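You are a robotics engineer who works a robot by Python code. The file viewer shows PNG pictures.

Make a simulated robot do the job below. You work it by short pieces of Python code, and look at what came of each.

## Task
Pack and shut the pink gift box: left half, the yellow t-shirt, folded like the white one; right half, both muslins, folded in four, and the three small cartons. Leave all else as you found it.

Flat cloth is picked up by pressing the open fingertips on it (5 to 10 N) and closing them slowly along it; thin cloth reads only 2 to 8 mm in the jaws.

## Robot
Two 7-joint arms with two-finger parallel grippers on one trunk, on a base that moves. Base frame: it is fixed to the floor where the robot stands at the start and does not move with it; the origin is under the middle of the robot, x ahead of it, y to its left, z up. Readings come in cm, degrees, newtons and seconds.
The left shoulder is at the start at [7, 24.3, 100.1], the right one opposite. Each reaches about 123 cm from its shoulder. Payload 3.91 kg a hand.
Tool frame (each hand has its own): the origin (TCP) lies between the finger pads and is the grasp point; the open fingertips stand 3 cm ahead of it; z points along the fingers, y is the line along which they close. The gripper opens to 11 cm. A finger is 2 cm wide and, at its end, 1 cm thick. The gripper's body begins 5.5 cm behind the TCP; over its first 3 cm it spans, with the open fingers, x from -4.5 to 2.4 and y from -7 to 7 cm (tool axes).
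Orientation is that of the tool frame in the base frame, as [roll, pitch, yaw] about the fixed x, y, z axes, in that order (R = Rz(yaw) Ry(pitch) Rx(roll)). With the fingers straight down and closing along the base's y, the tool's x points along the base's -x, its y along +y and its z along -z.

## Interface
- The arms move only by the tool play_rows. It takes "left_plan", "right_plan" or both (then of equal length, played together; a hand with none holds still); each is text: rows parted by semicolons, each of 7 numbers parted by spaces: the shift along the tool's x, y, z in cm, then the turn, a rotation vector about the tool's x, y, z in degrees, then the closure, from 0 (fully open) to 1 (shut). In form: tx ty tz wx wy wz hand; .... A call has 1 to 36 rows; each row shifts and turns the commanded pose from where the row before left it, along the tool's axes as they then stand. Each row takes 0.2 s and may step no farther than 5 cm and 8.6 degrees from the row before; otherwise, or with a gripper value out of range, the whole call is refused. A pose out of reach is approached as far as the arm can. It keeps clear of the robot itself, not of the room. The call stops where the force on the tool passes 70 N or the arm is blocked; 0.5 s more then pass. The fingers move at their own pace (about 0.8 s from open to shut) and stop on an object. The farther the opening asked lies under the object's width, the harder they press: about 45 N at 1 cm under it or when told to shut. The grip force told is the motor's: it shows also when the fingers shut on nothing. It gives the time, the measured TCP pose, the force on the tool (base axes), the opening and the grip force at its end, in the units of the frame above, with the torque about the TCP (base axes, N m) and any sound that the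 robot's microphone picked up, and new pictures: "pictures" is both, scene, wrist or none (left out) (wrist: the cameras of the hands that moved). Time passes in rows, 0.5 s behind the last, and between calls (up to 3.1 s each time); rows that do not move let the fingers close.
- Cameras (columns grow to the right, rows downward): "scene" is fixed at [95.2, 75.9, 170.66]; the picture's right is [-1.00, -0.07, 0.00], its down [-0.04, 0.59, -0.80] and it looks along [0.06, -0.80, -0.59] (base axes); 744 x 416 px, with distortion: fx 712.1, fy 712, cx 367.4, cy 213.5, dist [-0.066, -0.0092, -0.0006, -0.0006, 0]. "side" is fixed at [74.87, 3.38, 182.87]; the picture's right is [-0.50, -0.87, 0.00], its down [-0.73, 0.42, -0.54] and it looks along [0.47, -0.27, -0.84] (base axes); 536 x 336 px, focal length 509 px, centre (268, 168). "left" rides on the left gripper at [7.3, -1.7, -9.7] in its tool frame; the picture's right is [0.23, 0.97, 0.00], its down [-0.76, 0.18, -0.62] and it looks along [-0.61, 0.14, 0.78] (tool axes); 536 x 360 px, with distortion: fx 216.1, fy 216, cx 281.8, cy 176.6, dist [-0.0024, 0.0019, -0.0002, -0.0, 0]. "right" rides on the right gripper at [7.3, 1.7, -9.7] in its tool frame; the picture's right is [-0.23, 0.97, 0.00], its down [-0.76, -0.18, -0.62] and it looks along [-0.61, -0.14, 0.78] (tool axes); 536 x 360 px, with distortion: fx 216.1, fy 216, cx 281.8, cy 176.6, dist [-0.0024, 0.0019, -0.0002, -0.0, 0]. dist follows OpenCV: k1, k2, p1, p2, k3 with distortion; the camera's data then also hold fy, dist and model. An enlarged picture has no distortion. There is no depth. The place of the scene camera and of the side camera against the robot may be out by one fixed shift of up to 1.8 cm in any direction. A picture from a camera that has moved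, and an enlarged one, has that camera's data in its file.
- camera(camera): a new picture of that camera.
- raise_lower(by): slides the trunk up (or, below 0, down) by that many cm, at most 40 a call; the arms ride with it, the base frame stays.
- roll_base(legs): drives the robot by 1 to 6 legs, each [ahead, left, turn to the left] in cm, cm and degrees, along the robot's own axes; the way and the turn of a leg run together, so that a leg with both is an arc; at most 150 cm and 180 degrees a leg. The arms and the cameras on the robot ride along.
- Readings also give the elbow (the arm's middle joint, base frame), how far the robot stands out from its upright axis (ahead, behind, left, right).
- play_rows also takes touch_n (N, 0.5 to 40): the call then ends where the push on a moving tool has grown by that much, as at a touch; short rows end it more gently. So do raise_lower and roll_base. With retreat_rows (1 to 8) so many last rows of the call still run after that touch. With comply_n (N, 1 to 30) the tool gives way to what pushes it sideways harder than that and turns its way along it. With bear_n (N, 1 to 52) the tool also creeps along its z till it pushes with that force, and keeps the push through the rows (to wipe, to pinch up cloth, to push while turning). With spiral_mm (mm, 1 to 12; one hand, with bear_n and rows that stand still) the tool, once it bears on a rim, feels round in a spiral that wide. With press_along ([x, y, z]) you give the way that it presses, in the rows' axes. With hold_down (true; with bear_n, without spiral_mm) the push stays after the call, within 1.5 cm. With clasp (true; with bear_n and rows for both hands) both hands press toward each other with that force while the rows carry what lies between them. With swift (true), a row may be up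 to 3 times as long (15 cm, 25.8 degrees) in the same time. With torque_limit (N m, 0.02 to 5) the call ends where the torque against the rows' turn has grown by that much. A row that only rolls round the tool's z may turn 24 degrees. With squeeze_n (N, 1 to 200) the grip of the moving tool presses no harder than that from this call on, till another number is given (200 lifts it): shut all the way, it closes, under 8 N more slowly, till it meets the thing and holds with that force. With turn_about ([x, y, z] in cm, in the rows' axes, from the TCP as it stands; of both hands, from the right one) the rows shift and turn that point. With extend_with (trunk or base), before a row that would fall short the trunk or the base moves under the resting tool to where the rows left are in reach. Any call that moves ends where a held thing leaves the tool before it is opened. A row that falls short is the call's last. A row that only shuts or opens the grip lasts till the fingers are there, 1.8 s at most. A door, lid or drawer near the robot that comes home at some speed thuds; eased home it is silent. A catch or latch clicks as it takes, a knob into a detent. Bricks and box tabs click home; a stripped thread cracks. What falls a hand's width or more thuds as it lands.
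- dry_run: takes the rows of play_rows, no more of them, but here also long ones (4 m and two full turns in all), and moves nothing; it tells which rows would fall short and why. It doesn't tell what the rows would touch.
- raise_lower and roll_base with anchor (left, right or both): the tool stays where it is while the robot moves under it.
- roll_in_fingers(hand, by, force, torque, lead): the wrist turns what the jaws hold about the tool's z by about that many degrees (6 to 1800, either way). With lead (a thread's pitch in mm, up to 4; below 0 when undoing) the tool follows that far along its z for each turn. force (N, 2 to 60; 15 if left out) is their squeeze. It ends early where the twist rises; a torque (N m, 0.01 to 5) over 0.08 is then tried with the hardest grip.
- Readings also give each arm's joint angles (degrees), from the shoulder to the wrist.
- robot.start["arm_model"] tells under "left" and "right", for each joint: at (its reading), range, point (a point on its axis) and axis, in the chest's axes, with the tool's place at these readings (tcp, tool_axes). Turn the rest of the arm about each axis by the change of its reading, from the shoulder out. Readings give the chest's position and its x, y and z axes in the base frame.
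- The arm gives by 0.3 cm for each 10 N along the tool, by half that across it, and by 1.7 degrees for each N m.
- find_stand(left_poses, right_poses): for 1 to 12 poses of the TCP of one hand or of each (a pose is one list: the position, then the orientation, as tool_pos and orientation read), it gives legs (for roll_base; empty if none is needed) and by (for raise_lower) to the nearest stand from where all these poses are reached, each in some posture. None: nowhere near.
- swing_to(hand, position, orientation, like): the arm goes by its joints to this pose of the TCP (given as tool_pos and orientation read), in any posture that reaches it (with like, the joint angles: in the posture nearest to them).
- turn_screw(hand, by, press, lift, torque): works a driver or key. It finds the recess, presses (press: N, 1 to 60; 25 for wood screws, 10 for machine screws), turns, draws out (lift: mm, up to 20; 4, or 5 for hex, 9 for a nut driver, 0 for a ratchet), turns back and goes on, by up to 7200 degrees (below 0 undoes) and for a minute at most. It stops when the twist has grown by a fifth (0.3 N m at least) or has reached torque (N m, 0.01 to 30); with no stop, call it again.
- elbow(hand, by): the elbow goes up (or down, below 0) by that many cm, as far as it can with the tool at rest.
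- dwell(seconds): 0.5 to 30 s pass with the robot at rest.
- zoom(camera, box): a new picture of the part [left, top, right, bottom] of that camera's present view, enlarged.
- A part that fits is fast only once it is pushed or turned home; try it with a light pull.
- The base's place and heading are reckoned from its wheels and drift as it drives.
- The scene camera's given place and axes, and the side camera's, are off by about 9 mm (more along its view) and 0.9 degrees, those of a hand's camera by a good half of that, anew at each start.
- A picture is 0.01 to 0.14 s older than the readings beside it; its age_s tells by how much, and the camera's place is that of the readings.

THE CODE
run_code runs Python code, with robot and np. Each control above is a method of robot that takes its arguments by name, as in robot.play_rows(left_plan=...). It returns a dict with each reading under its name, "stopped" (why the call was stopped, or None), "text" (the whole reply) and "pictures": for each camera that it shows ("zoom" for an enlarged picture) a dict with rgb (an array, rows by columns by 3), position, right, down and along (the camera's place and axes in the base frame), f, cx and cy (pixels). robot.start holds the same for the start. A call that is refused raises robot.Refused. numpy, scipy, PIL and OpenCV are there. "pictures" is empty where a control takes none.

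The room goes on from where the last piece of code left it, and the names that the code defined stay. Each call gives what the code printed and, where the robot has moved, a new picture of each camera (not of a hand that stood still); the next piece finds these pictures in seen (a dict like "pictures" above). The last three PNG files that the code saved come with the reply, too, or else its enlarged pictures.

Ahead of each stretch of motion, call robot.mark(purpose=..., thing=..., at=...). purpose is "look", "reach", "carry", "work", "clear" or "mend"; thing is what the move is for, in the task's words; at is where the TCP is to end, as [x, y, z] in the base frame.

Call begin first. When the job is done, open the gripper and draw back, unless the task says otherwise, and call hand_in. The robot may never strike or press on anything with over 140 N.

Request:
begin()

```text
The code runs in /workdir/runs/start0.
t: 0.0
left_tool_pos: [87.78, 6.12, 95.6]
left_orientation: [179.9, 0.0, 180.0]
left_ft_force: [0.0, 0.0, 0.0]
left_wrist_torque: [0.0, 0.0, 0.0]
left_width: 11.01
left_gripper_force: 0.1
left_joint angles: [98.5, 26.9, -86.3, 82.5, 96.2, -98.0, 56.2]
left_elbow: [56.3, 45.4, 107.7]
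right_tool_pos: [61.66, -55.05, 94.89]
right_orientation: [179.9, 0.0, 180.0]
right_ft_force: [0.0, 0.0, 0.0]
right_wrist_torque: [0.0, 0.0, 0.0]
right_width: 11.01
right_gripper_force: 0.0
right_joint angles: [128.9, 81.5, -116.0, 113.4, 99.6, -99.0, 31.5]
right_elbow: [16.8, -77.2, 106.0]
trunk travel left (down, up): [-44.6, 49.4]
robot x, y, heading: [0.06, -0.05, 0.2]
stands out: [94.0, 27.0, 54.0, 86.0]
chest position: [0.9, -0.32, 100.07]
chest axes: [[1.0, 0.0002, -0.009], [-0.0001, 1.0, 0.0032], [0.009, -0.0032, 1.0]]
at 0 s; pictures: scene, right, left, side
```

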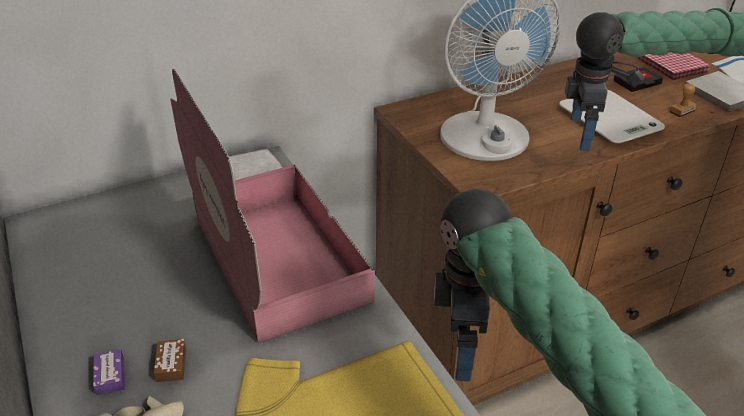

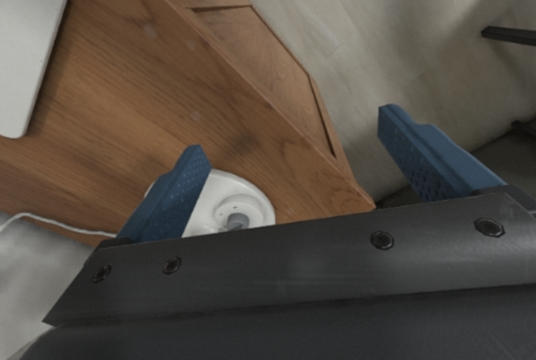

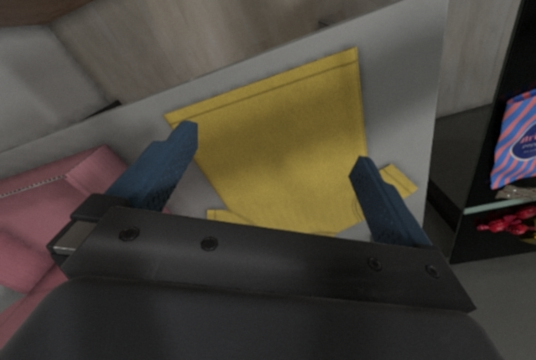

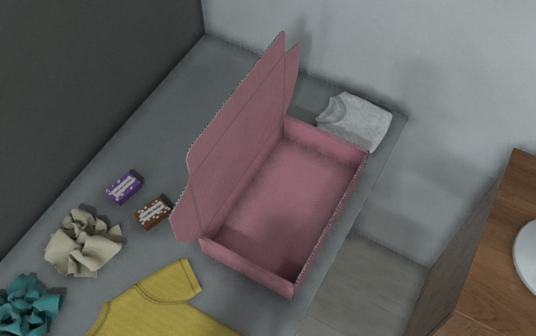

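```python
import numpy as np, cv2, json
from PIL import Image
S=robot.start
print(S.keys())
for k,v in S['pictures'].items():
    print(k,{a:(b if a!='rgb' else b.shape) for a,b in v.items()})
print(S['arm_model'])
def save(p,name,scale=1):
    im=Image.fromarray(p['rgb'] if isinstance(p,dict) else p)
    if scale!=1: im=im.resize((int(im.width*scale),int(im.height*scale)),Image.LANCZOS)
    im.save(name)
save(S['pictures']['scene'],'a.png',2)
save(S['pictures']['side'],'b.png',2.5)
save(S['pictures']['left'],'c.png',2)
```

```text
dict_keys(['stopped', 'text', 't', 'left_tool_pos', 'left_orientation', 'left_ft_force', 'left_wrist_torque', 'left_width', 'left_gripper_force', 'left_joint angles', 'left_elbow', 'right_tool_pos', 'right_orientation', 'right_ft_force', 'right_wrist_torque', 'right_width', 'right_gripper_force', 'right_joint angles', 'right_elbow', 'trunk travel left (down, up)', 'robot x, y, heading', 'stands out', 'chest position', 'chest axes', 'pictures', 'arm_model'])
scene {'position': array([ 95.2 ,  75.9 , 170.66]), 'right': array([-0.9975, -0.0707,  0.    ]), 'down': array([-0.042 ,  0.5931, -0.804 ]), 'along': array([ 0.0568, -0.802 , -0.5946]), 'f': 712.1, 'cx': 367.4, 'cy': 213.5, 'fy': 712.0, 'dist': array([-0.066 , -0.0092, -0.0006, -0.0006,  0.    ]), 'model': 'radial', 'age_s': 0.036, 'rgb': (416, 744, 3)}
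right {'position': array([ 54.31, -53.26, 104.57]), 'right': array([2.278e-01, 9.737e-01, 2.000e-04]), 'down': array([ 0.7612, -0.1783,  0.6235]), 'along': array([ 0.6072, -0.1419, -0.7817]), 'f': 216.1, 'cx': 281.8, 'cy': 176.6, 'fy': 216.0, 'dist': array([-0.0024,  0.0019, -0.0002, -0.    ,  0.    ]), 'model': 'radial', 'age_s': 0.035, 'rgb': (360, 536, 3)}
left {'position': array([ 80.49,   4.49, 105.36]), 'right': array([-2.274e-01,  9.738e-01,  4.000e-04]), 'down': array([0.7614, 0.1775, 0.6235]), 'along': array([ 0.6072,  0.1421, -0.7818]), 'f': 216.1, 'cx': 281.8, 'cy': 176.6, 'fy': 216.0, 'dist': array([-0.0024,  0.0019, -0.0002, -0.    ,  0.    ]), 'model': 'radial', 'age_s': 0.03, 'rgb': (360, 536, 3)}
side {'position': array([ 74.87,   3.38, 182.87]), 'right': array([-0.4953, -0.8687,  0.    ]), 'down': array([-0.7325,  0.4177, -0.5376]), 'along': array([ 0.467 , -0.2663, -0.8432]), 'f': 508.9, 'cx': 268.0, 'cy': 168.0, 'age_s': 0.037, 'rgb': (336, 536, 3)}
{'left': {'at': [98.46, 26.91, -86.32, 82.47, 96.23, -98.04, 56.24], 'range': [[-66.0, 170.0], [-23.0, 147.0], [-147.0, 147.0], [2.0, 144.0], [-164.0, 164.0], [-115.0, 115.0], [-172.0, 172.0]], 'point': [[6.1, 15.91, 0.08], [6.1, 24.57, 0.05], [20.39, 31.92, 2.28], [55.35, 45.77, 8.0], [67.13, 34.74, 10.89], [85.73, 6.82, 16.11], [85.82, 6.79, 10.61]], 'axis': [[0.0, -1.0, 0.0032], [-0.156, 0.0032, 0.9878], [-0.8808, -0.4531, -0.1376], [0.1844, -0.0604, -0.981], [-0.5478, 0.8224, -0.1536], [-0.8312, -0.5558, -0.0115], [-0.0172, 0.0052, 0.9998]], 'slides': [False, False, False, False, False, False, False], 'tcp': [86.06, 6.72, -2.89], 'tool_axes': [[-0.9999, -0.0001, -0.0172], [0.0, 1.0, -0.0052], [0.0172, -0.0052, -0.9998]]}, 'right': {'at': [128.9, 81.51, -116.02, 113.43, 99.63, -98.98, 31.46], 'range': [[-66.0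, 170.0], [-23.0, 147.0], [-147.0, 147.0], [2.0, 144.0], [-164.0, 164.0], [-115.0, 115.0], [-172.0, 172.0]], 'point': [[6.1, -15.26, 0.18], [6.1, -23.93, 0.21], [7.95, -39.97, 1.78], [15.85, -76.9, 6.28], [31.09, -71.84, 9.63], [59.61, -54.34, 15.32], [59.71, -54.37, 9.82]], 'axis': [[0.0, -1.0, 0.0032], [0.6349, -0.0025, -0.7725], [0.114, -0.9887, 0.0969], [-0.2353, 0.0679, 0.9695], [0.8402, 0.5156, 0.1678], [0.521, -0.8535, 0.0137], [0.0173, -0.0055, -0.9998]], 'slides': [False, False, False, False, False, False, False], 'tcp': [59.94, -54.44, -3.67], 'tool_axes': [[-0.9998, 0.001, -0.0173], [0.0011, 1.0, -0.0055], [0.0173, -0.0055, -0.9998]]}}
at 0 s; pictures: a.png, b.png, c.png
```

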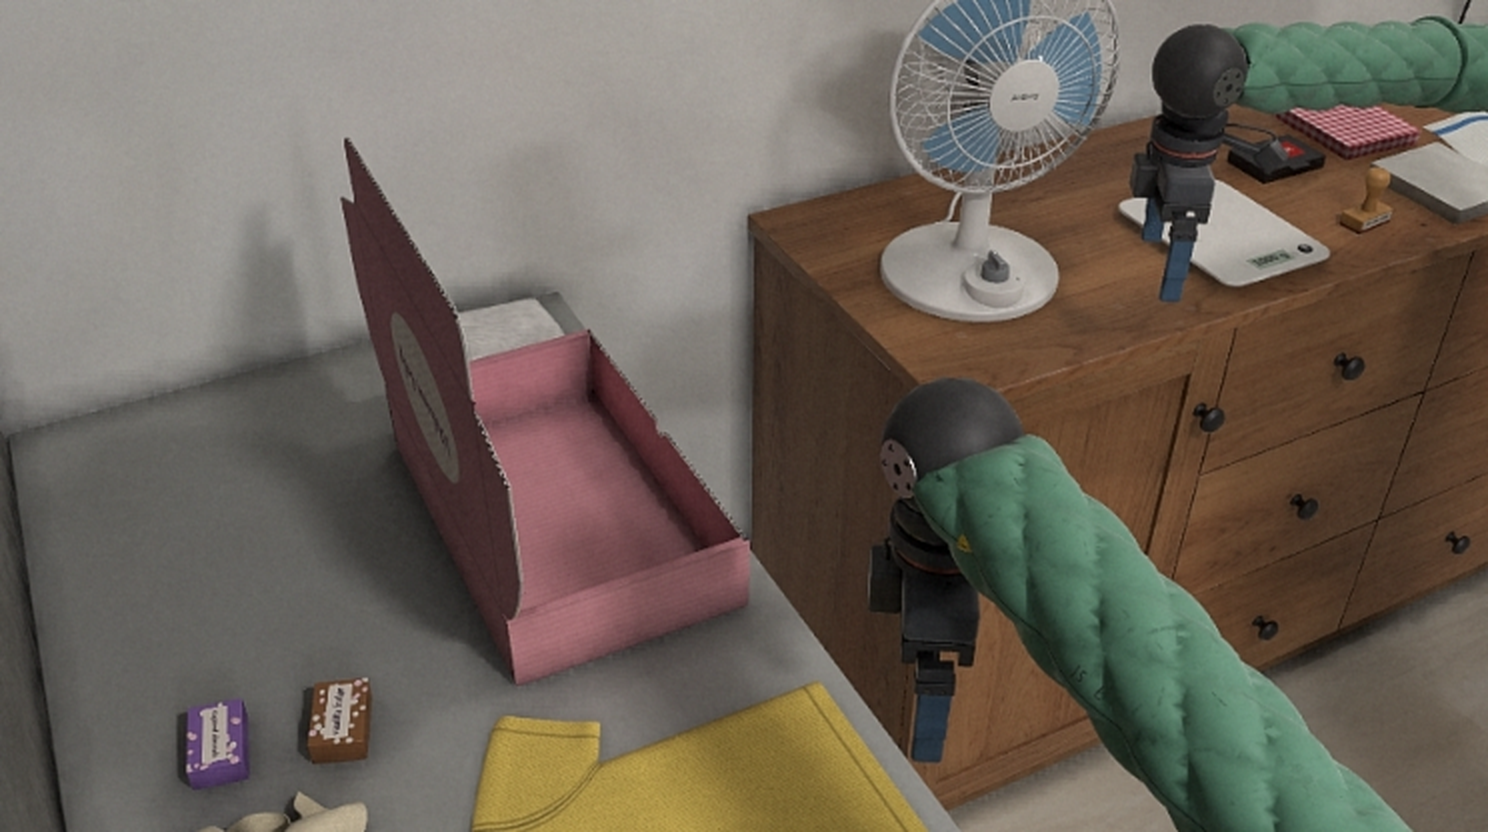

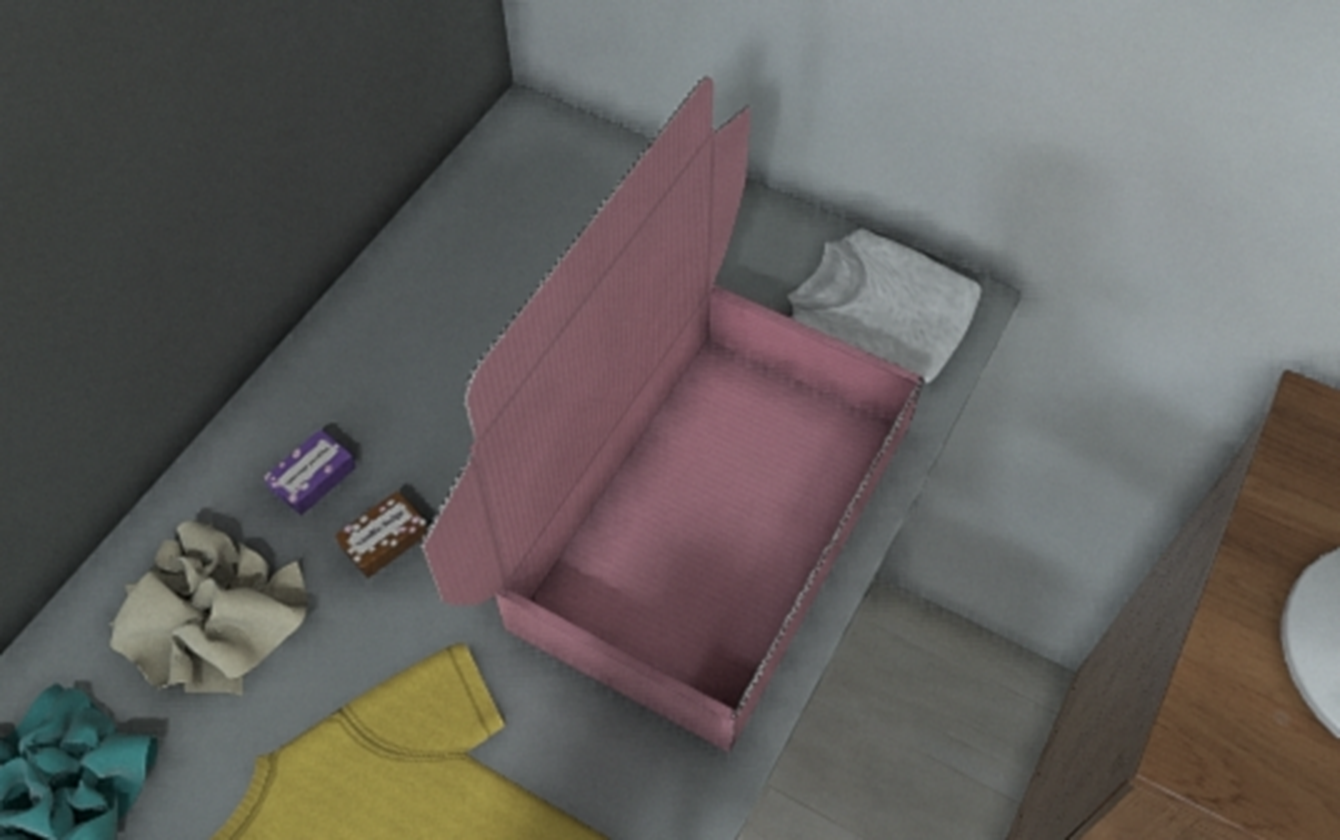

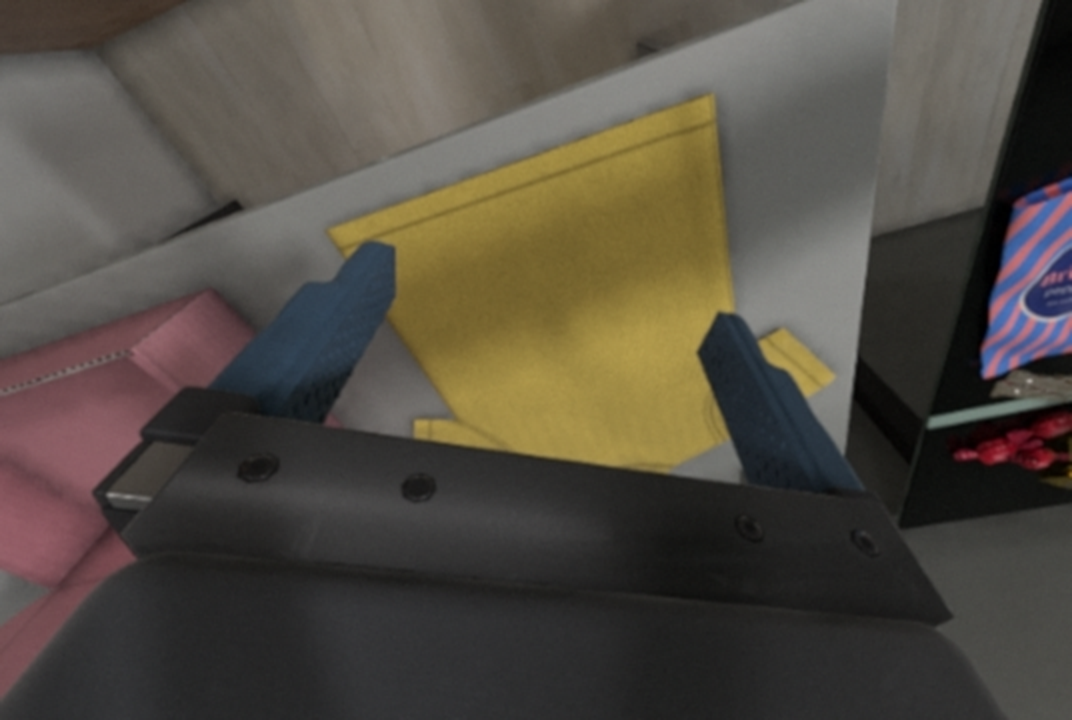

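```python
def Z(cam,box,name):
    r=robot.zoom(camera=cam,box=box); p=r['pictures']['zoom']; save(p,name); return p
z1=Z('side',[300,75,410,165],'a.png')
z2=Z('side',[150,20,400,310],'b.png')
z3=Z('side',[0,150,240,336],'c.png')
print({a:(b if a!='rgb' else b.shape) for a,b in z1.items()})
```

```text
{'position': array([ 74.87,   3.38, 182.87]), 'right': array([-0.4953, -0.8687,  0.    ]), 'down': array([-0.7325,  0.4177, -0.5376]), 'along': array([ 0.467 , -0.2663, -0.8432]), 'f': 1899.9, 'cx': -56.8, 'cy': 347.2, 'age_s': 0.037, 'rgb': (336, 536, 3)}
at 0 s; pictures: a.png, b.png, c.png
```

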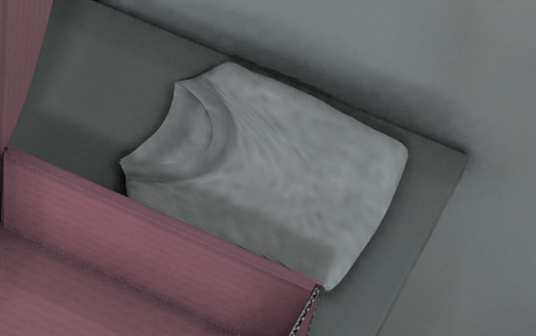

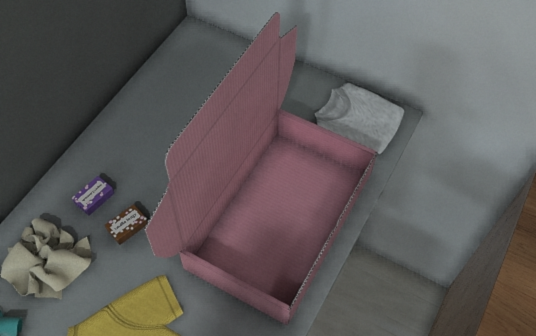

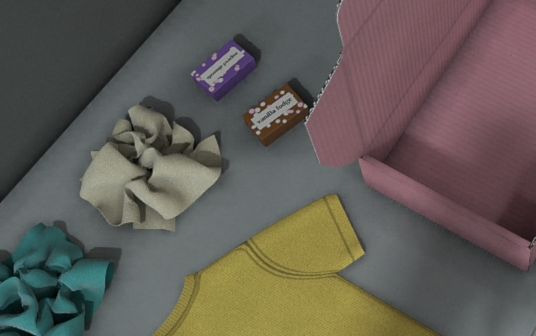

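```python
from scipy.spatial.transform import Rotation as Rot
def ray(p,u,v):
    fx=p['f']; fy=p.get('fy',fx)
    if p.get('dist') is not None:
        K=np.array([[fx,0,p['cx']],[0,fy,p['cy']],[0,0,1.]])
        x,y=cv2.undistortPoints(np.array([[[u,v]]],float),K,np.array(p['dist'],float))[0,0]
    else: x,y=(u-p['cx'])/fx,(v-p['cy'])/fy
    d=np.array(p['along'])+x*np.array(p['right'])+y*np.array(p['down'])
    return np.array(p['position'],float),d/np.linalg.norm(d)
def onz(p,u,v,z):
    o,d=ray(p,u,v); return o+d*(z-o[2])/d[2]
def tri(*obs):
    A=np.zeros((3,3));b=np.zeros(3);R=[]
    for p,u,v in obs:
        o,d=ray(p,u,v);M=np.eye(3)-np.outer(d,d);A+=M;b+=M@o;R.append((o,M))
    X=np.linalg.solve(A,b)
    return X.round(2),[round(float(np.linalg.norm(M@(X-o))),2) for o,M in R]
def proj(p,X):
    X=np.atleast_2d(np.array(X,float))-np.array(p['position'])
    c=np.stack([X@p['right'],X@p['down'],X@p['along']],1)
    x=c[:,0]/c[:,2];y=c[:,1]/c[:,2]
    if p.get('dist') is not None:
        k1,k2,p1,p2,k3=p['dist'];r2=x*x+y*y;g=1+k1*r2+k2*r2**2+k3*r2**3
        x,y=x*g+2*p1*x*y+p2*(r2+2*x*x),y*g+p1*(r2+2*y*y)+2*p2*x*y
    return np.stack([p['f']*x+p['cx'],p.get('fy',p['f'])*y+p['cy']],1)
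sc=S['pictures']['scene'];sd=S['pictures']['side'];lf=S['pictures']['left']
pairs={'FLtop':((747,541),(737,713)),'FLbot':((746,603),(730,750)),'BLbot':((515,683),(503,628)),'BLtop':((510,620),(501,595)),'FRtop':((590,333),(920,380)),
'sleeve1':((497,716),(466,645)),'sleeve2':((599,722),(504,724)),'armpit':((600,763),(470,753)),'tableFR':((559,291),(1020,290)),'tableBR':((9,437),(514,85)),'lidtipR':((347,138),(708,76)),'wingR':((342,198),(749,105))}
for k,(a,b) in pairs.items():
    print(k,tri((sc,a[0]/2-.25,a[1]/2-.25),(sd,b[0]/2.5-.3,b[1]/2.5-.3)))
print('hemR',tri((sc,818/2,684/2),(lf,329/2,230/2)))
```

```text
FLtop (array([101.01, -17.39,  89.41]), [0.24, 0.24])
FLbot (array([100.85, -16.93,  82.37]), [0.04, 0.04])
BLbot (array([119.48,  -5.66,  82.47]), [0.06, 0.06])
BLtop (array([119.24,  -6.17,  89.26]), [0.17, 0.17])
FRtop (array([118.8 , -46.72,  91.01]), [0.16, 0.16])
sleeve1 (array([120.19,  -2.38,  81.8 ]), [0.3, 0.3])
sleeve2 (array([111.89,  -2.1 ,  82.28]), [0.01, 0.01])
armpit (array([111.4 ,   1.3 ,  81.26]), [0.02, 0.02])
tableFR (array([125.58, -64.8 ,  84.91]), [0.18, 0.18])
tableBR (array([178.8 , -35.35,  82.54]), [0.52, 0.52])
lidtipR (array([136.37, -34.69, 117.7 ]), [0.49, 0.49])
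wingR (array([140.32, -41.25, 108.43]), [0.46, 0.46])
hemR (array([93.66, -6.84, 82.04]), [0.81, 0.81])
at 0 s; pictures: none, as the robot has not moved
```

```python
TH=np.radians(31.0)
U=np.array([np.cos(TH),np.sin(TH),0]);V=np.array([-np.sin(TH),np.cos(TH),0]);W=np.array([0,0,1.])
def T2B(u,v,z): return u*U+v*V+z*W
def B2T(X): X=np.array(X,float); return np.array([X@U,X@V,X[2]])
def ortho(p,z,u0,u1,v0,v1,s=8,grid=5,name=None):
    # picture: up = +u, left = +v
    H=int((u1-u0)*s);Wd=int((v1-v0)*s)
    uu=u1-(np.arange(H)+.5)/s; vv=v1-(np.arange(Wd)+.5)/s
    UU,VV=np.meshgrid(uu,vv,indexing='ij')
    X=UU[...,None]*U+VV[...,None]*V+z*W
    X=X.reshape(-1,3)
    px=proj(p,X); dep=(X-np.array(p['position']))@p['along']
    Xc=X-np.array(p['position']); rr=np.hypot(Xc@p['right'],Xc@p['down'])/np.maximum(dep,1e-6)
    px[(dep<=0)|(rr>1.8)]=-100
    m=px.reshape(H,Wd,2).astype(np.float32)
    im=cv2.remap(p['rgb'],m[...,0],m[...,1],cv2.INTER_CUBIC)
    if grid:
        ov=im.copy()
        for a in np.arange(np.ceil(u0/grid)*grid,u1,grid):
            y=int((u1-a)*s);cv2.line(ov,(0,y),(Wd,y),(255,255,255),1)
        for a in np.arange(np.ceil(v0/grid)*grid,v1,grid):
            x=int((v1-a)*s);cv2.line(ov,(x,0),(x,H),(255,255,255),1)
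        im=cv2.addWeighted(im,.8,ov,.2,0)
        for a in np.arange(np.ceil(u0/grid)*grid,u1,grid):
            y=int((u1-a)*s);cv2.putText(im,'%g'%a,(2,y+4),0,.4,(0,255,255),1)
        for a in np.arange(np.ceil(v0/grid)*grid,v1,grid):
            x=int((v1-a)*s);cv2.putText(im,'%g'%a,(x-12,12),0,.4,(0,255,255),1)
    if name: Image.fromarray(im).save(name)
    return im
ortho(sd,82,65,145,-130,20,9,name='a.png');ortho(sc,82,65,145,-130,20,9,name='b.png');ortho(lf,82,65,145,-130,20,9,name='c.png');
```

```text
at 0 s; pictures: a.png, b.png, c.png
```

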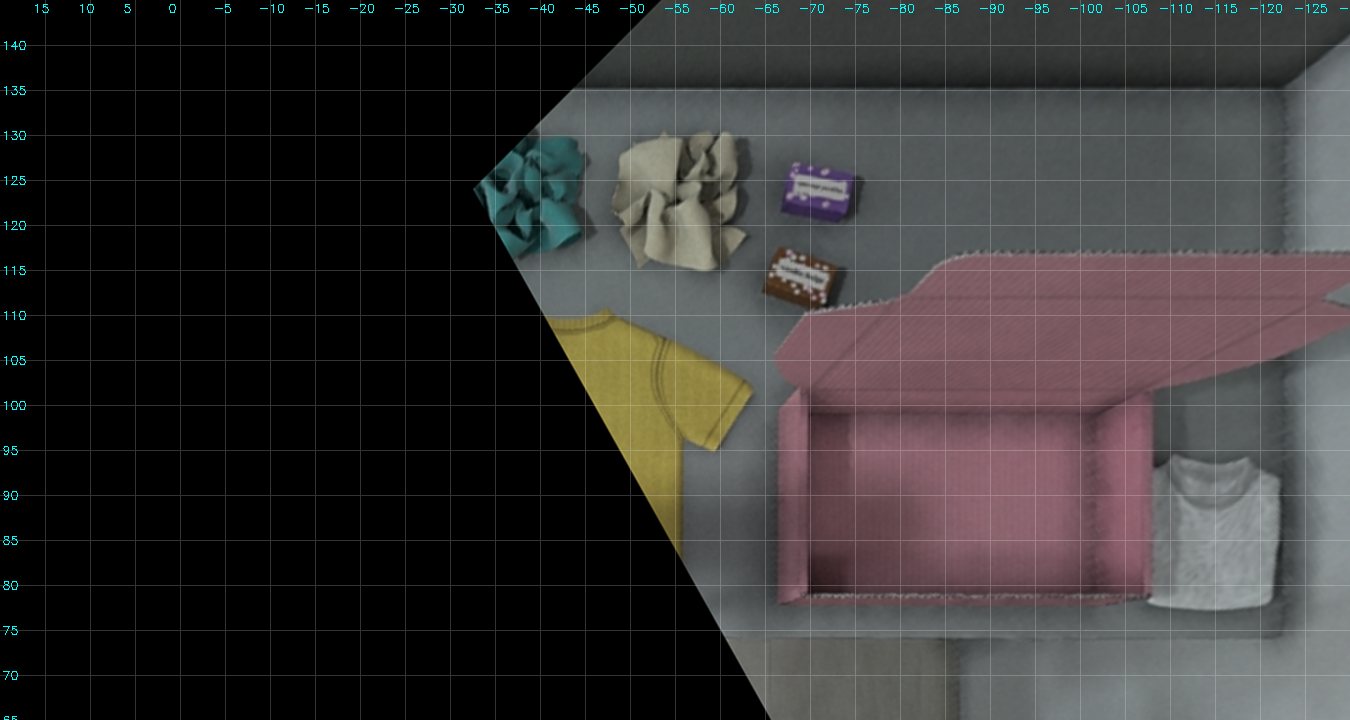

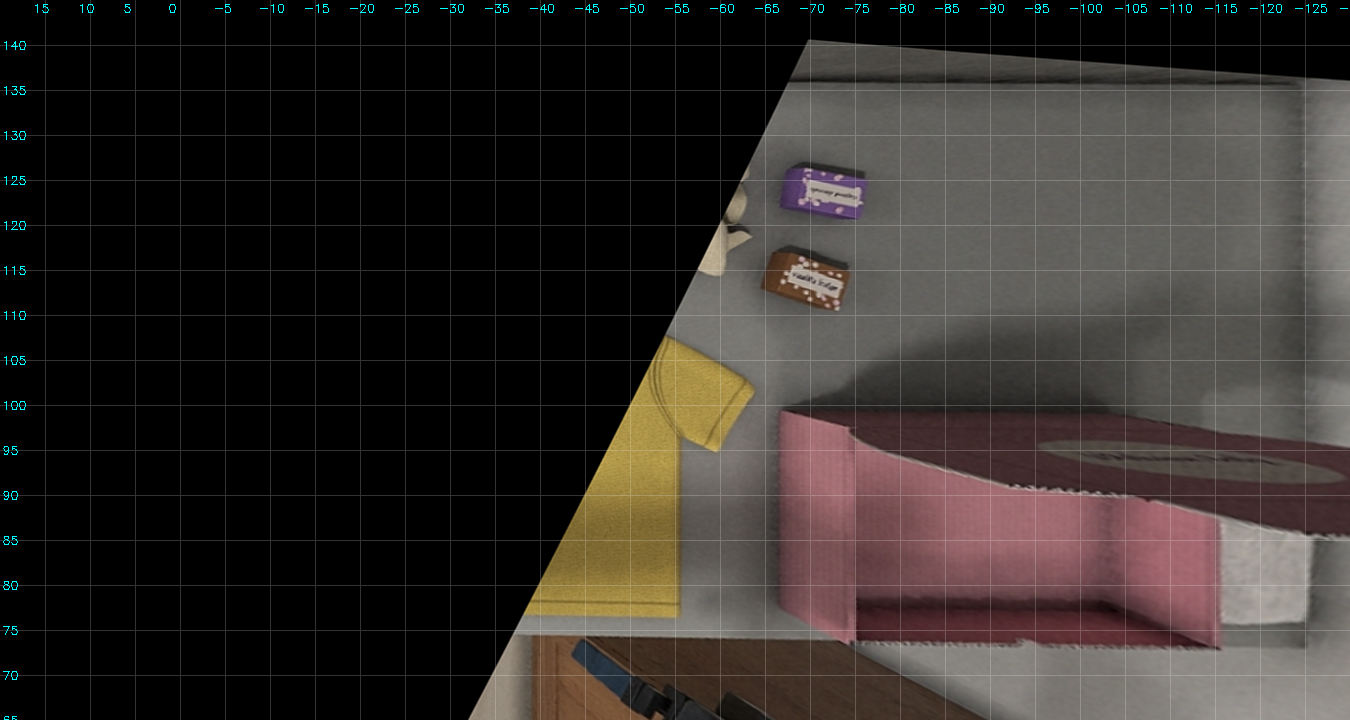

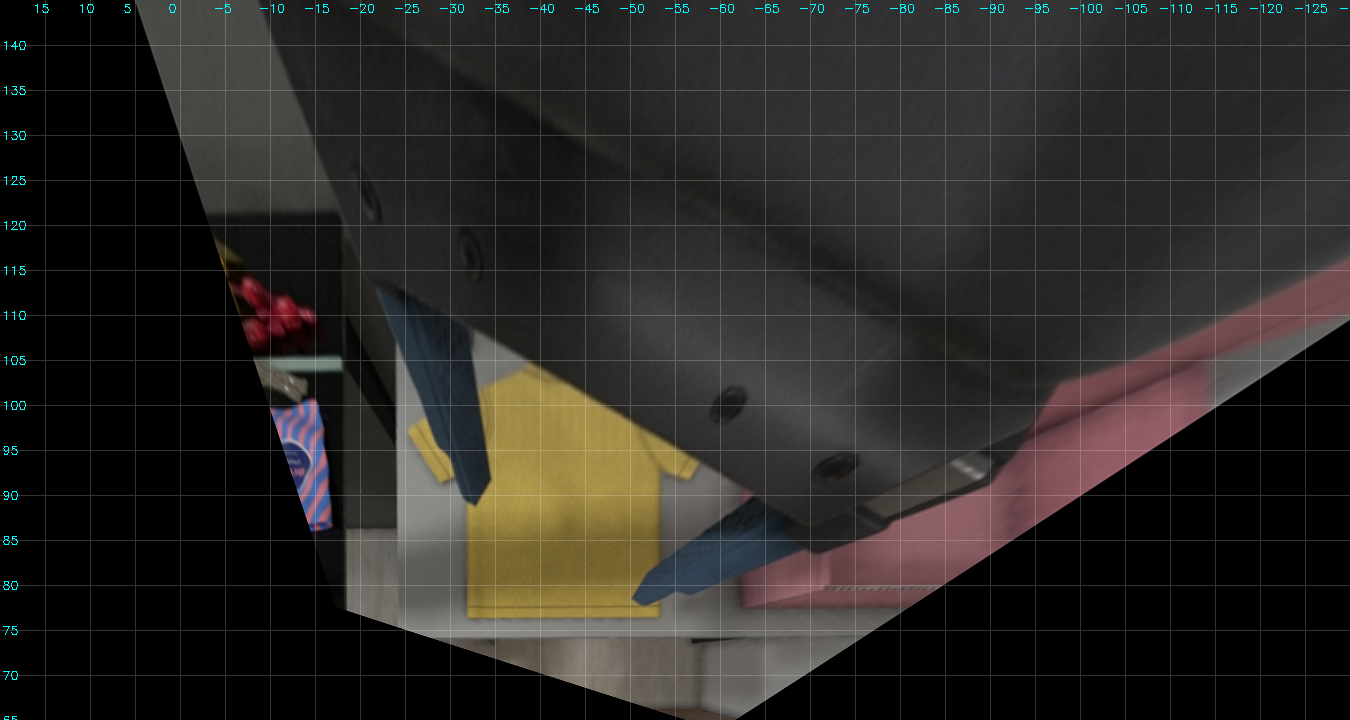

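```python
rt=S['pictures']['right']
def triT(*obs):
    X,e=tri(*obs); return B2T(X).round(1),e
print('dresser wall corner',triT((sc,750/2,215/2),(sd,1287/2.5,372/2.5)))
print('dresser front corner',triT((rt,376,206),(sd,1140/2.5,778/2.5)))
print('fan knob',triT((rt,238,218),(sc,995/2,263/2)))
for k,(a,b) in pairs.items():
    print(k,triT((sc,a[0]/2-.25,a[1]/2-.25),(sd,b[0]/2.5-.3,b[1]/2.5-.3)))
print(B2T(S['left_tool_pos']),B2T(S['right_tool_pos']),B2T(S['left_elbow']),B2T(S['right_elbow']))
z1=Z('scene',[140,50,400,350],'a.png')
z2=Z('scene',[400,0,744,230],'b.png')
save(rt,'c.png',2)
```

```text
dresser wall corner (array([  49.6, -119.3,   89.2]), [0.19, 0.19])
dresser front corner (array([ 47.9, -80.8,  80.6]), [0.4, 0.4])
fan knob (array([ 30.7, -93.9,  88.4]), [2.44, 2.44])
FLtop (array([ 77.6, -66.9,  89.4]), [0.24, 0.24])
FLbot (array([ 77.7, -66.5,  82.4]), [0.04, 0.04])
BLbot (array([ 99.5, -66.4,  82.5]), [0.06, 0.06])
BLtop (array([ 99. , -66.7,  89.3]), [0.17, 0.17])
FRtop (array([  77.8, -101.2,   91. ]), [0.16, 0.16])
sleeve1 (array([101.8, -63.9,  81.8]), [0.3, 0.3])
sleeve2 (array([ 94.8, -59.4,  82.3]), [0.01, 0.01])
armpit (array([ 96.2, -56.3,  81.3]), [0.02, 0.02])
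tableFR (array([  74.3, -120.2,   84.9]), [0.18, 0.18])
tableBR (array([ 135.1, -122.4,   82.5]), [0.52, 0.52])
lidtipR (array([  99. , -100. ,  117.7]), [0.49, 0.49])
wingR (array([  99. , -107.6,  108.4]), [0.46, 0.46])
[ 78.39417867 -39.96417834  95.6       ] [ 24.50008974 -78.9443076   94.89      ] [ 71.64124763   9.91875183 107.7       ] [-25.36052873 -74.82595527 106.        ]
at 0 s; pictures: a.png, b.png, c.png
```

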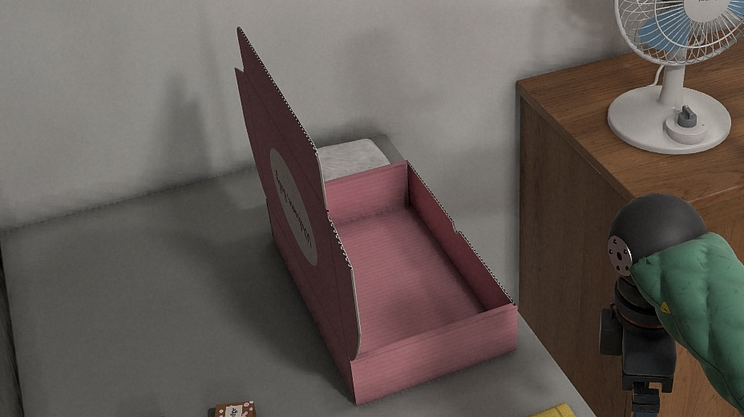

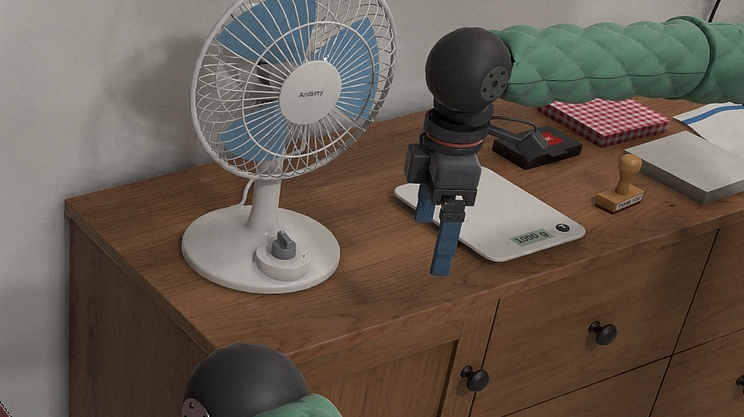

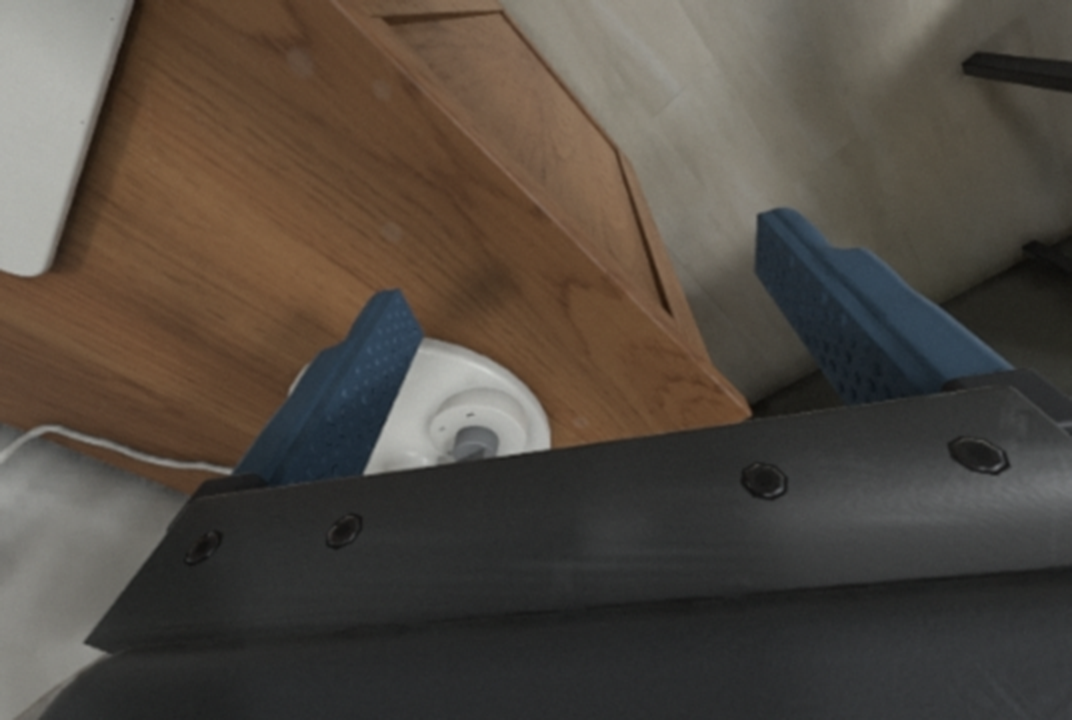

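```python
for n,p,u,v in [('leg',rt,483,33),('leg2',rt,515,123),('dresser foot',rt,250,6),('dresser foot2',rt,310,75),('legL',lf,320,23),('legL2',lf,118,102),('blk',lf,452,262)]:
    print(n,B2T(onz(p,u,v,0)).round(1))
for z in (78,80,82,85,88):
    print(z,'fanbase',B2T(onz(sc,485,137,z)).round(1),B2T(onz(rt,215,205,z)).round(1),'side fanbase edge',B2T(onz(sd,513,255,z)).round(1),'corner',B2T(onz(sc,376,108,z)).round(1),B2T(onz(sd,515,149,z)).round(1),'front',B2T(onz(rt,376,206,z)).round(1),B2T(onz(sd,456,311,z)).round(1))
r=robot.dry_run(right_plan="0 30 0 0 0 0 0")
print(r['text'])
z=Z('left',[380,0,536,360],'a.png')
```

```text
leg [ 82.4 -21.6   0. ]
leg2 [137.6 -20.6  -0. ]
dresser foot [ 11.1 -82.6   0. ]
dresser foot2 [ 45.8 -81.8   0. ]
legL [ 81.5 -24.9   0. ]
legL2 [  82.3 -125.3   -0. ]
blk [294.   53.9   0. ]
78 fanbase [  22.  -111.4   78. ] [  30.7 -101.3   78. ] side fanbase edge [  40.4 -100.6   78. ] corner [  39.8 -137.9   78. ] [  47.5 -129.2   78. ] front [ 50.7 -81.1  78. ] [ 47.5 -82.4  78. ]
80 fanbase [  24.1 -108.7   80. ] [ 29.9 -99.2  80. ] side fanbase edge [ 40.9 -99.3  80. ] corner [  41.5 -134.6   80. ] [  47.8 -127.4   80. ] front [ 48.3 -80.5  80. ] [ 47.8 -81.5  80. ]
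82 fanbase [  26.3 -105.9   82. ] [ 29.  -97.1  82. ] side fanbase edge [ 41.4 -98.1  82. ] corner [  43.3 -131.3   82. ] [  48.2 -125.6   82. ] front [ 45.9 -80.   82. ] [ 48.2 -80.6  82. ]
85 fanbase [  29.5 -101.8   85. ] [ 27.7 -94.   85. ] side fanbase edge [ 42.1 -96.2  85. ] corner [  45.9 -126.3   85. ] [  48.7 -122.9   85. ] front [ 42.4 -79.1  85. ] [ 48.7 -79.3  85. ]
88 fanbase [ 32.7 -97.7  88. ] [ 26.4 -90.9  88. ] side fanbase edge [ 42.9 -94.4  88. ] corner [  48.5 -121.3   88. ] [  49.2 -120.2   88. ] front [ 38.8 -78.3  88. ] [ 49.2 -77.9  88. ]
every row is in reach
at 0 s; pictures: scene, side, a.png
```

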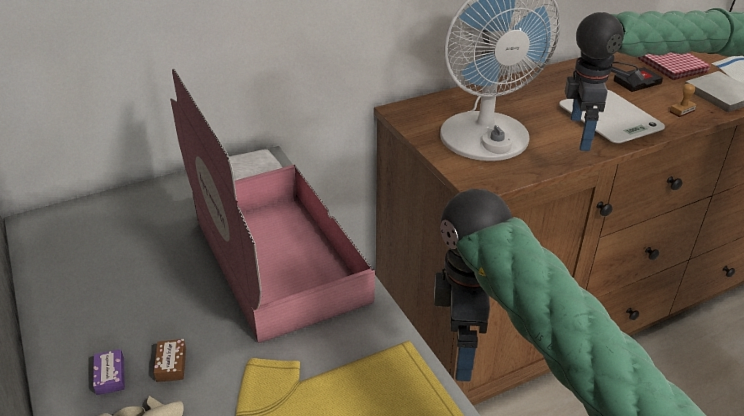

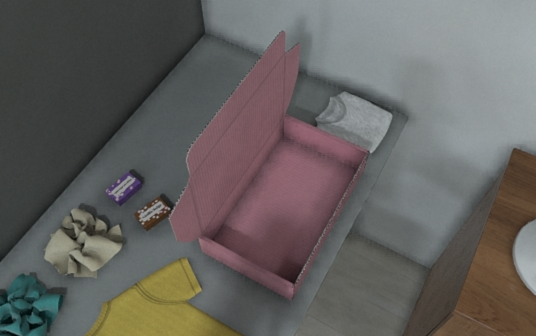

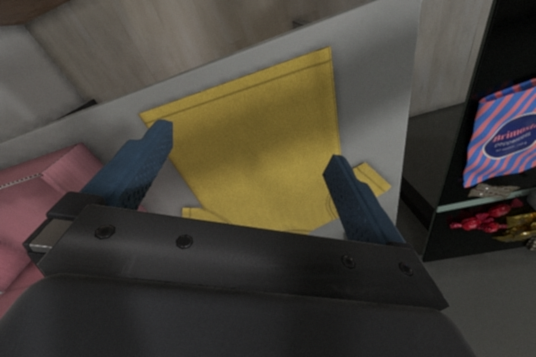

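```python
from scipy.optimize import least_squares
from scipy.interpolate import CubicSpline, PchipInterpolator
AM=S['arm_model']
def fk(hand,q):
    m=AM[hand];R=np.eye(3);t=np.zeros(3);pts=[]
    for i in range(7):
        a=np.array(m['axis'][i]);a=a/np.linalg.norm(a);p=np.array(m['point'][i])
        pts.append(R@p+t)
        Ri=Rot.from_rotvec(a*np.radians(q[i]-m['at'][i])).as_matrix()
        t=t+R@(p-Ri@p);R=R@Ri
    return R@np.array(m['tcp'])+t, R@np.array(m['tool_axes']).T, np.array(pts)
def chest(r): return np.array(r['chest position']),np.array(r['chest axes']).T
c,Rc=chest(S)
for h in('left','right'):
    p,R,pts=fk(h,S[h+'_joint angles']);print(c+Rc@p,S[h+'_tool_pos'],(Rc@R).round(3),c+Rc@pts[3])
    print(np.linalg.norm(pts[3]-pts[1]),np.linalg.norm(pts[5]-pts[3]),np.linalg.norm(p-pts[5]))
# fan
for vv in(-92,-96,-100):
    for nm,px in(('hub',(514,47)),('left',(446,50)),('right',(560,20)),('bottom',(490,96))):
        o,d=ray(sc,*px);t=(vv-o@V)/(d@V);print(vv,nm,B2T(o+t*d).round(1))
```

```text
[86.92838861  6.38768112 96.49791423] [87.78, 6.12, 95.6] [[-1.     0.001  0.01 ]
 [ 0.001  1.    -0.002]
 [-0.01  -0.002 -1.   ]] [ 56.31555107  45.426836   107.75456534]
54.20521186855947 50.058155991721605 19.003128690132307
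[ 60.83033348 -54.76053302  95.71121651] [61.66, -55.05, 94.89] [[-1.     0.002  0.009]
 [ 0.002  1.    -0.003]
 [-0.009 -0.003 -1.   ]] [ 16.82111453 -77.23487108 105.96833766]
54.20081451918056 50.05609675712647 18.993130337825406
-92 hub [ 32.2 -92.  112.1]
-92 left [ 48.7 -92.  114.6]
-92 right [ 20.9 -92.  115.9]
-92 bottom [ 36.9 -92.  102. ]
-96 hub [ 28.9 -96.  109.9]
-96 left [ 46.1 -96.  112.5]
-96 right [ 17.2 -96.  113.9]
-96 bottom [ 33.8 -96.   99.5]
-100 hub [  25.6 -100.   107.7]
-100 left [  43.4 -100.   110.5]
-100 right [  13.5 -100.   111.9]
-100 bottom [  30.7 -100.    96.9]
at 0 s; pictures: none, as the robot has not moved
```

```python
robot.mark(purpose='reach',thing='yellow t-shirt',at=[87.8,6.1,127.6])
last=robot.raise_lower(by=32)
print(last['text'])
pl=robot.camera(camera='left')['pictures']['left'];pr=robot.camera(camera='right')['pictures']['right']
save(pl,'a.png',2);ortho(pl,80,60,145,-110,30,9,name='b.png');save(pr,'c.png',2)
pl1=pl;pr1=pr
```

```text
t: 4.2
left_tool_pos: [87.87, 6.09, 127.47]
left_orientation: [179.8, -0.1, 180.0]
left_ft_force: [0.1, -0.2, -0.3]
left_wrist_torque: [0.03, 0.01, 0.0]
left_width: 11.01
left_gripper_force: 0.0
left_joint angles: [98.3, 27.1, -86.2, 82.9, 96.1, -98.1, 56.4]
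left_elbow: [56.3, 45.6, 139.6]
right_tool_pos: [61.74, -55.09, 126.78]
right_orientation: [179.9, -0.1, 179.9]
right_ft_force: [-0.3, 0.0, 0.0]
right_wrist_torque: [0.0, -0.04, 0.0]
right_width: 11.01
right_gripper_force: 0.0
right_joint angles: [129.0, 81.7, -116.2, 113.7, 99.6, -99.0, 31.6]
right_elbow: [16.7, -77.3, 137.9]
trunk travel left (down, up): [-76.6, 17.4]
robot x, y, heading: [0.06, -0.05, 0.2]
stands out: [94.0, 27.0, 54.0, 86.0]
chest position: [1.2, -0.43, 132.15]
chest axes: [[1.0, 0.0002, -0.0091], [-0.0002, 1.0, 0.0033], [0.0091, -0.0033, 1.0]]
at 4 s; pictures: scene, right, left, side, a.png, b.png, c.png
```

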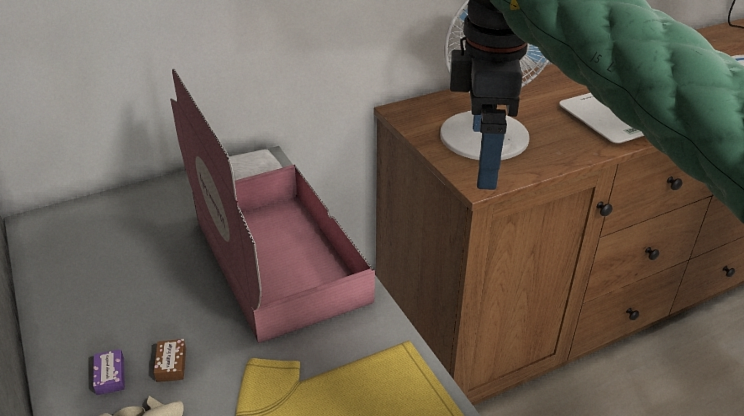

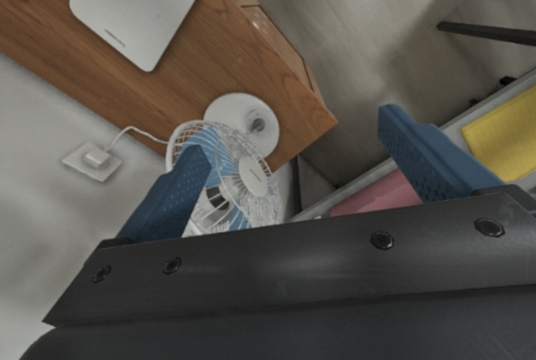

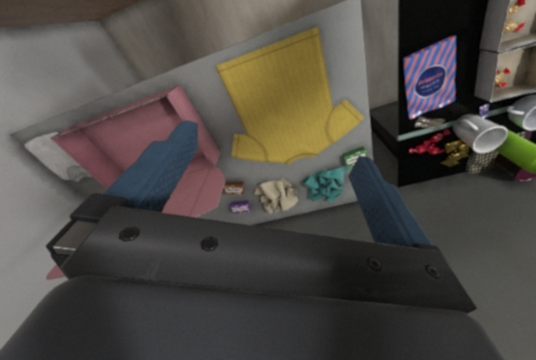

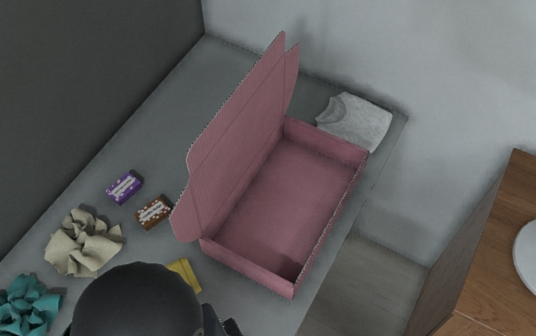

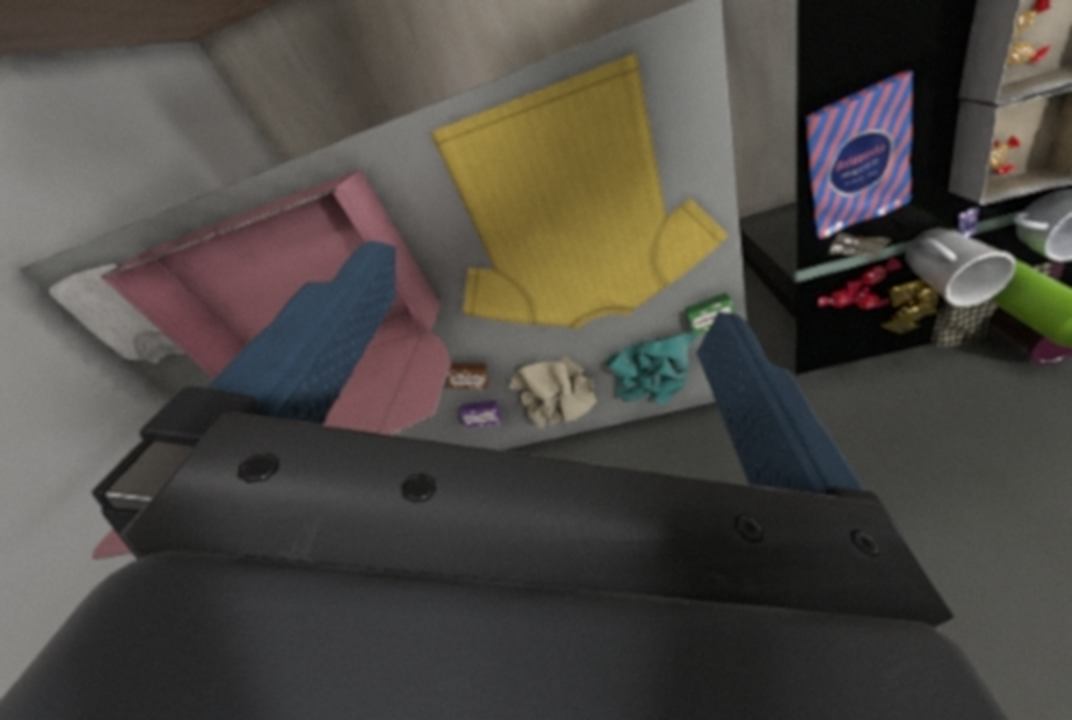

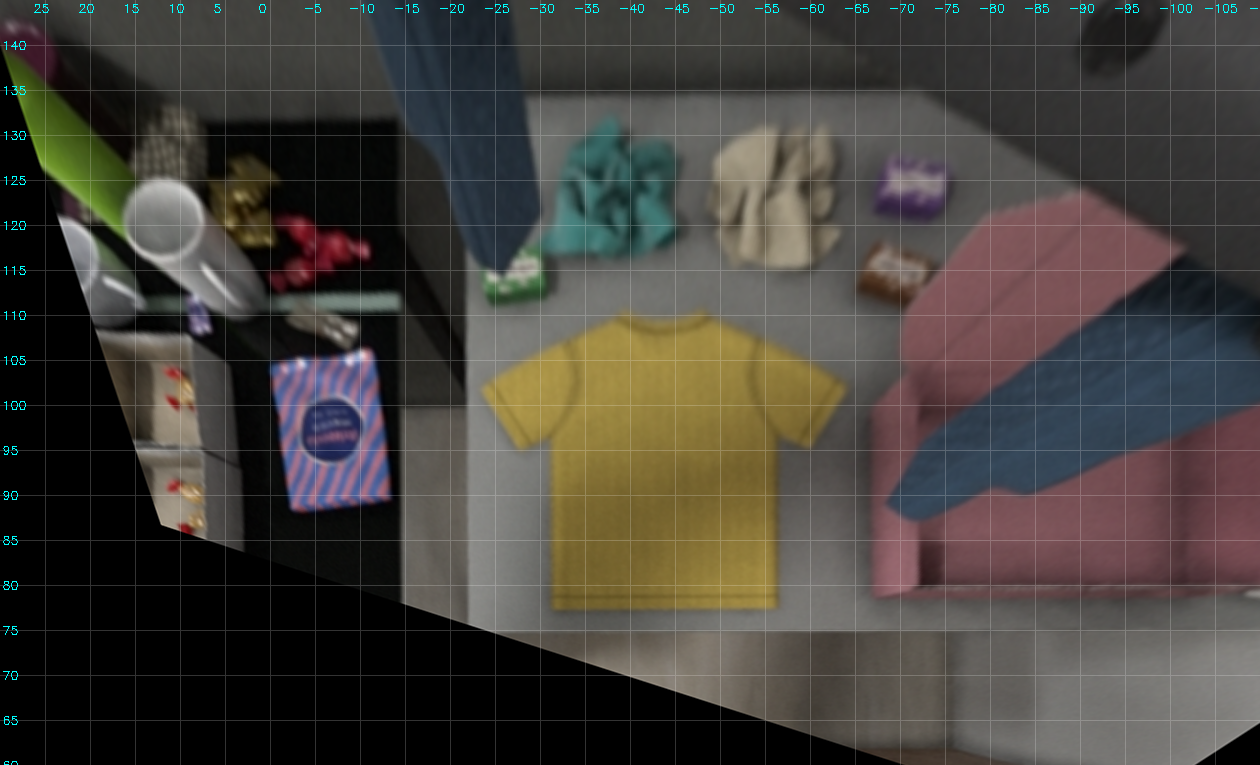

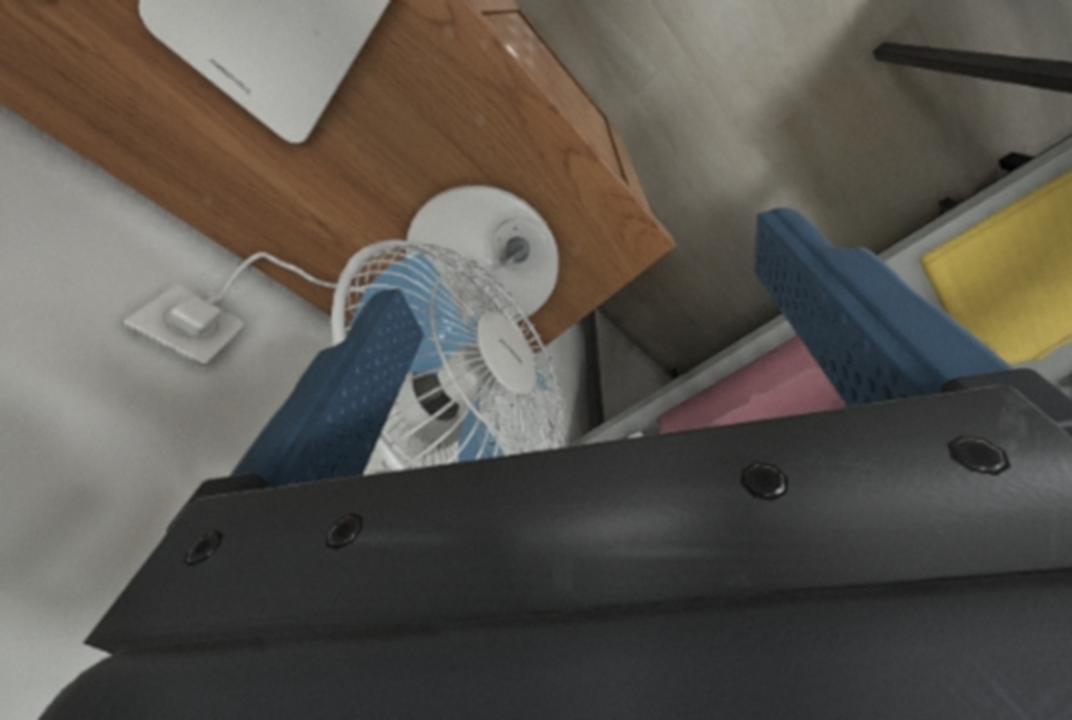

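```python
for n,a,b in [('hemR',(329,230),(432,131)),('hemL',(713,95),(635,55)),('slvL',(780,328),(692,198)),('slvLtip',(836,376),(728,235)),('slvR',(414,420),(468,267)),('boxFLtop',(130,352),(334,187))]:
    print(n,triT((lf,a[0]/2-.25,a[1]/2-.25),(pl1,b[0]/2-.25,b[1]/2-.25)))
zs=robot.zoom(camera='left',box=[190,15,400,220])['pictures']['zoom']
ortho(zs,80,72,135,-80,-15,14,name='a.png')
zw=robot.zoom(camera='side',box=[305,85,400,160])['pictures']['zoom']
ortho(zw,83,70,105,-130,-95,24,name='b.png')
zw2=robot.zoom(camera='scene',box=[205,125,330,200])['pictures']['zoom']
save(zw2,'c.png')
```

```text
hemR (array([ 77.9, -57.7,  75.3]), [0.06, 0.06])
hemL (array([ 77.6, -31. ,  77.6]), [0.21, 0.21])
slvL (array([ 96.9, -26.7,  75.6]), [0.01, 0.01])
slvLtip (array([103.8, -22.2,  75.9]), [0.18, 0.18])
slvR (array([ 96.7, -61.3,  76.4]), [0.1, 0.1])
boxFLtop (array([ 79. , -69.2,  83.8]), [0.12, 0.12])
at 4 s; pictures: a.png, b.png, c.png
```

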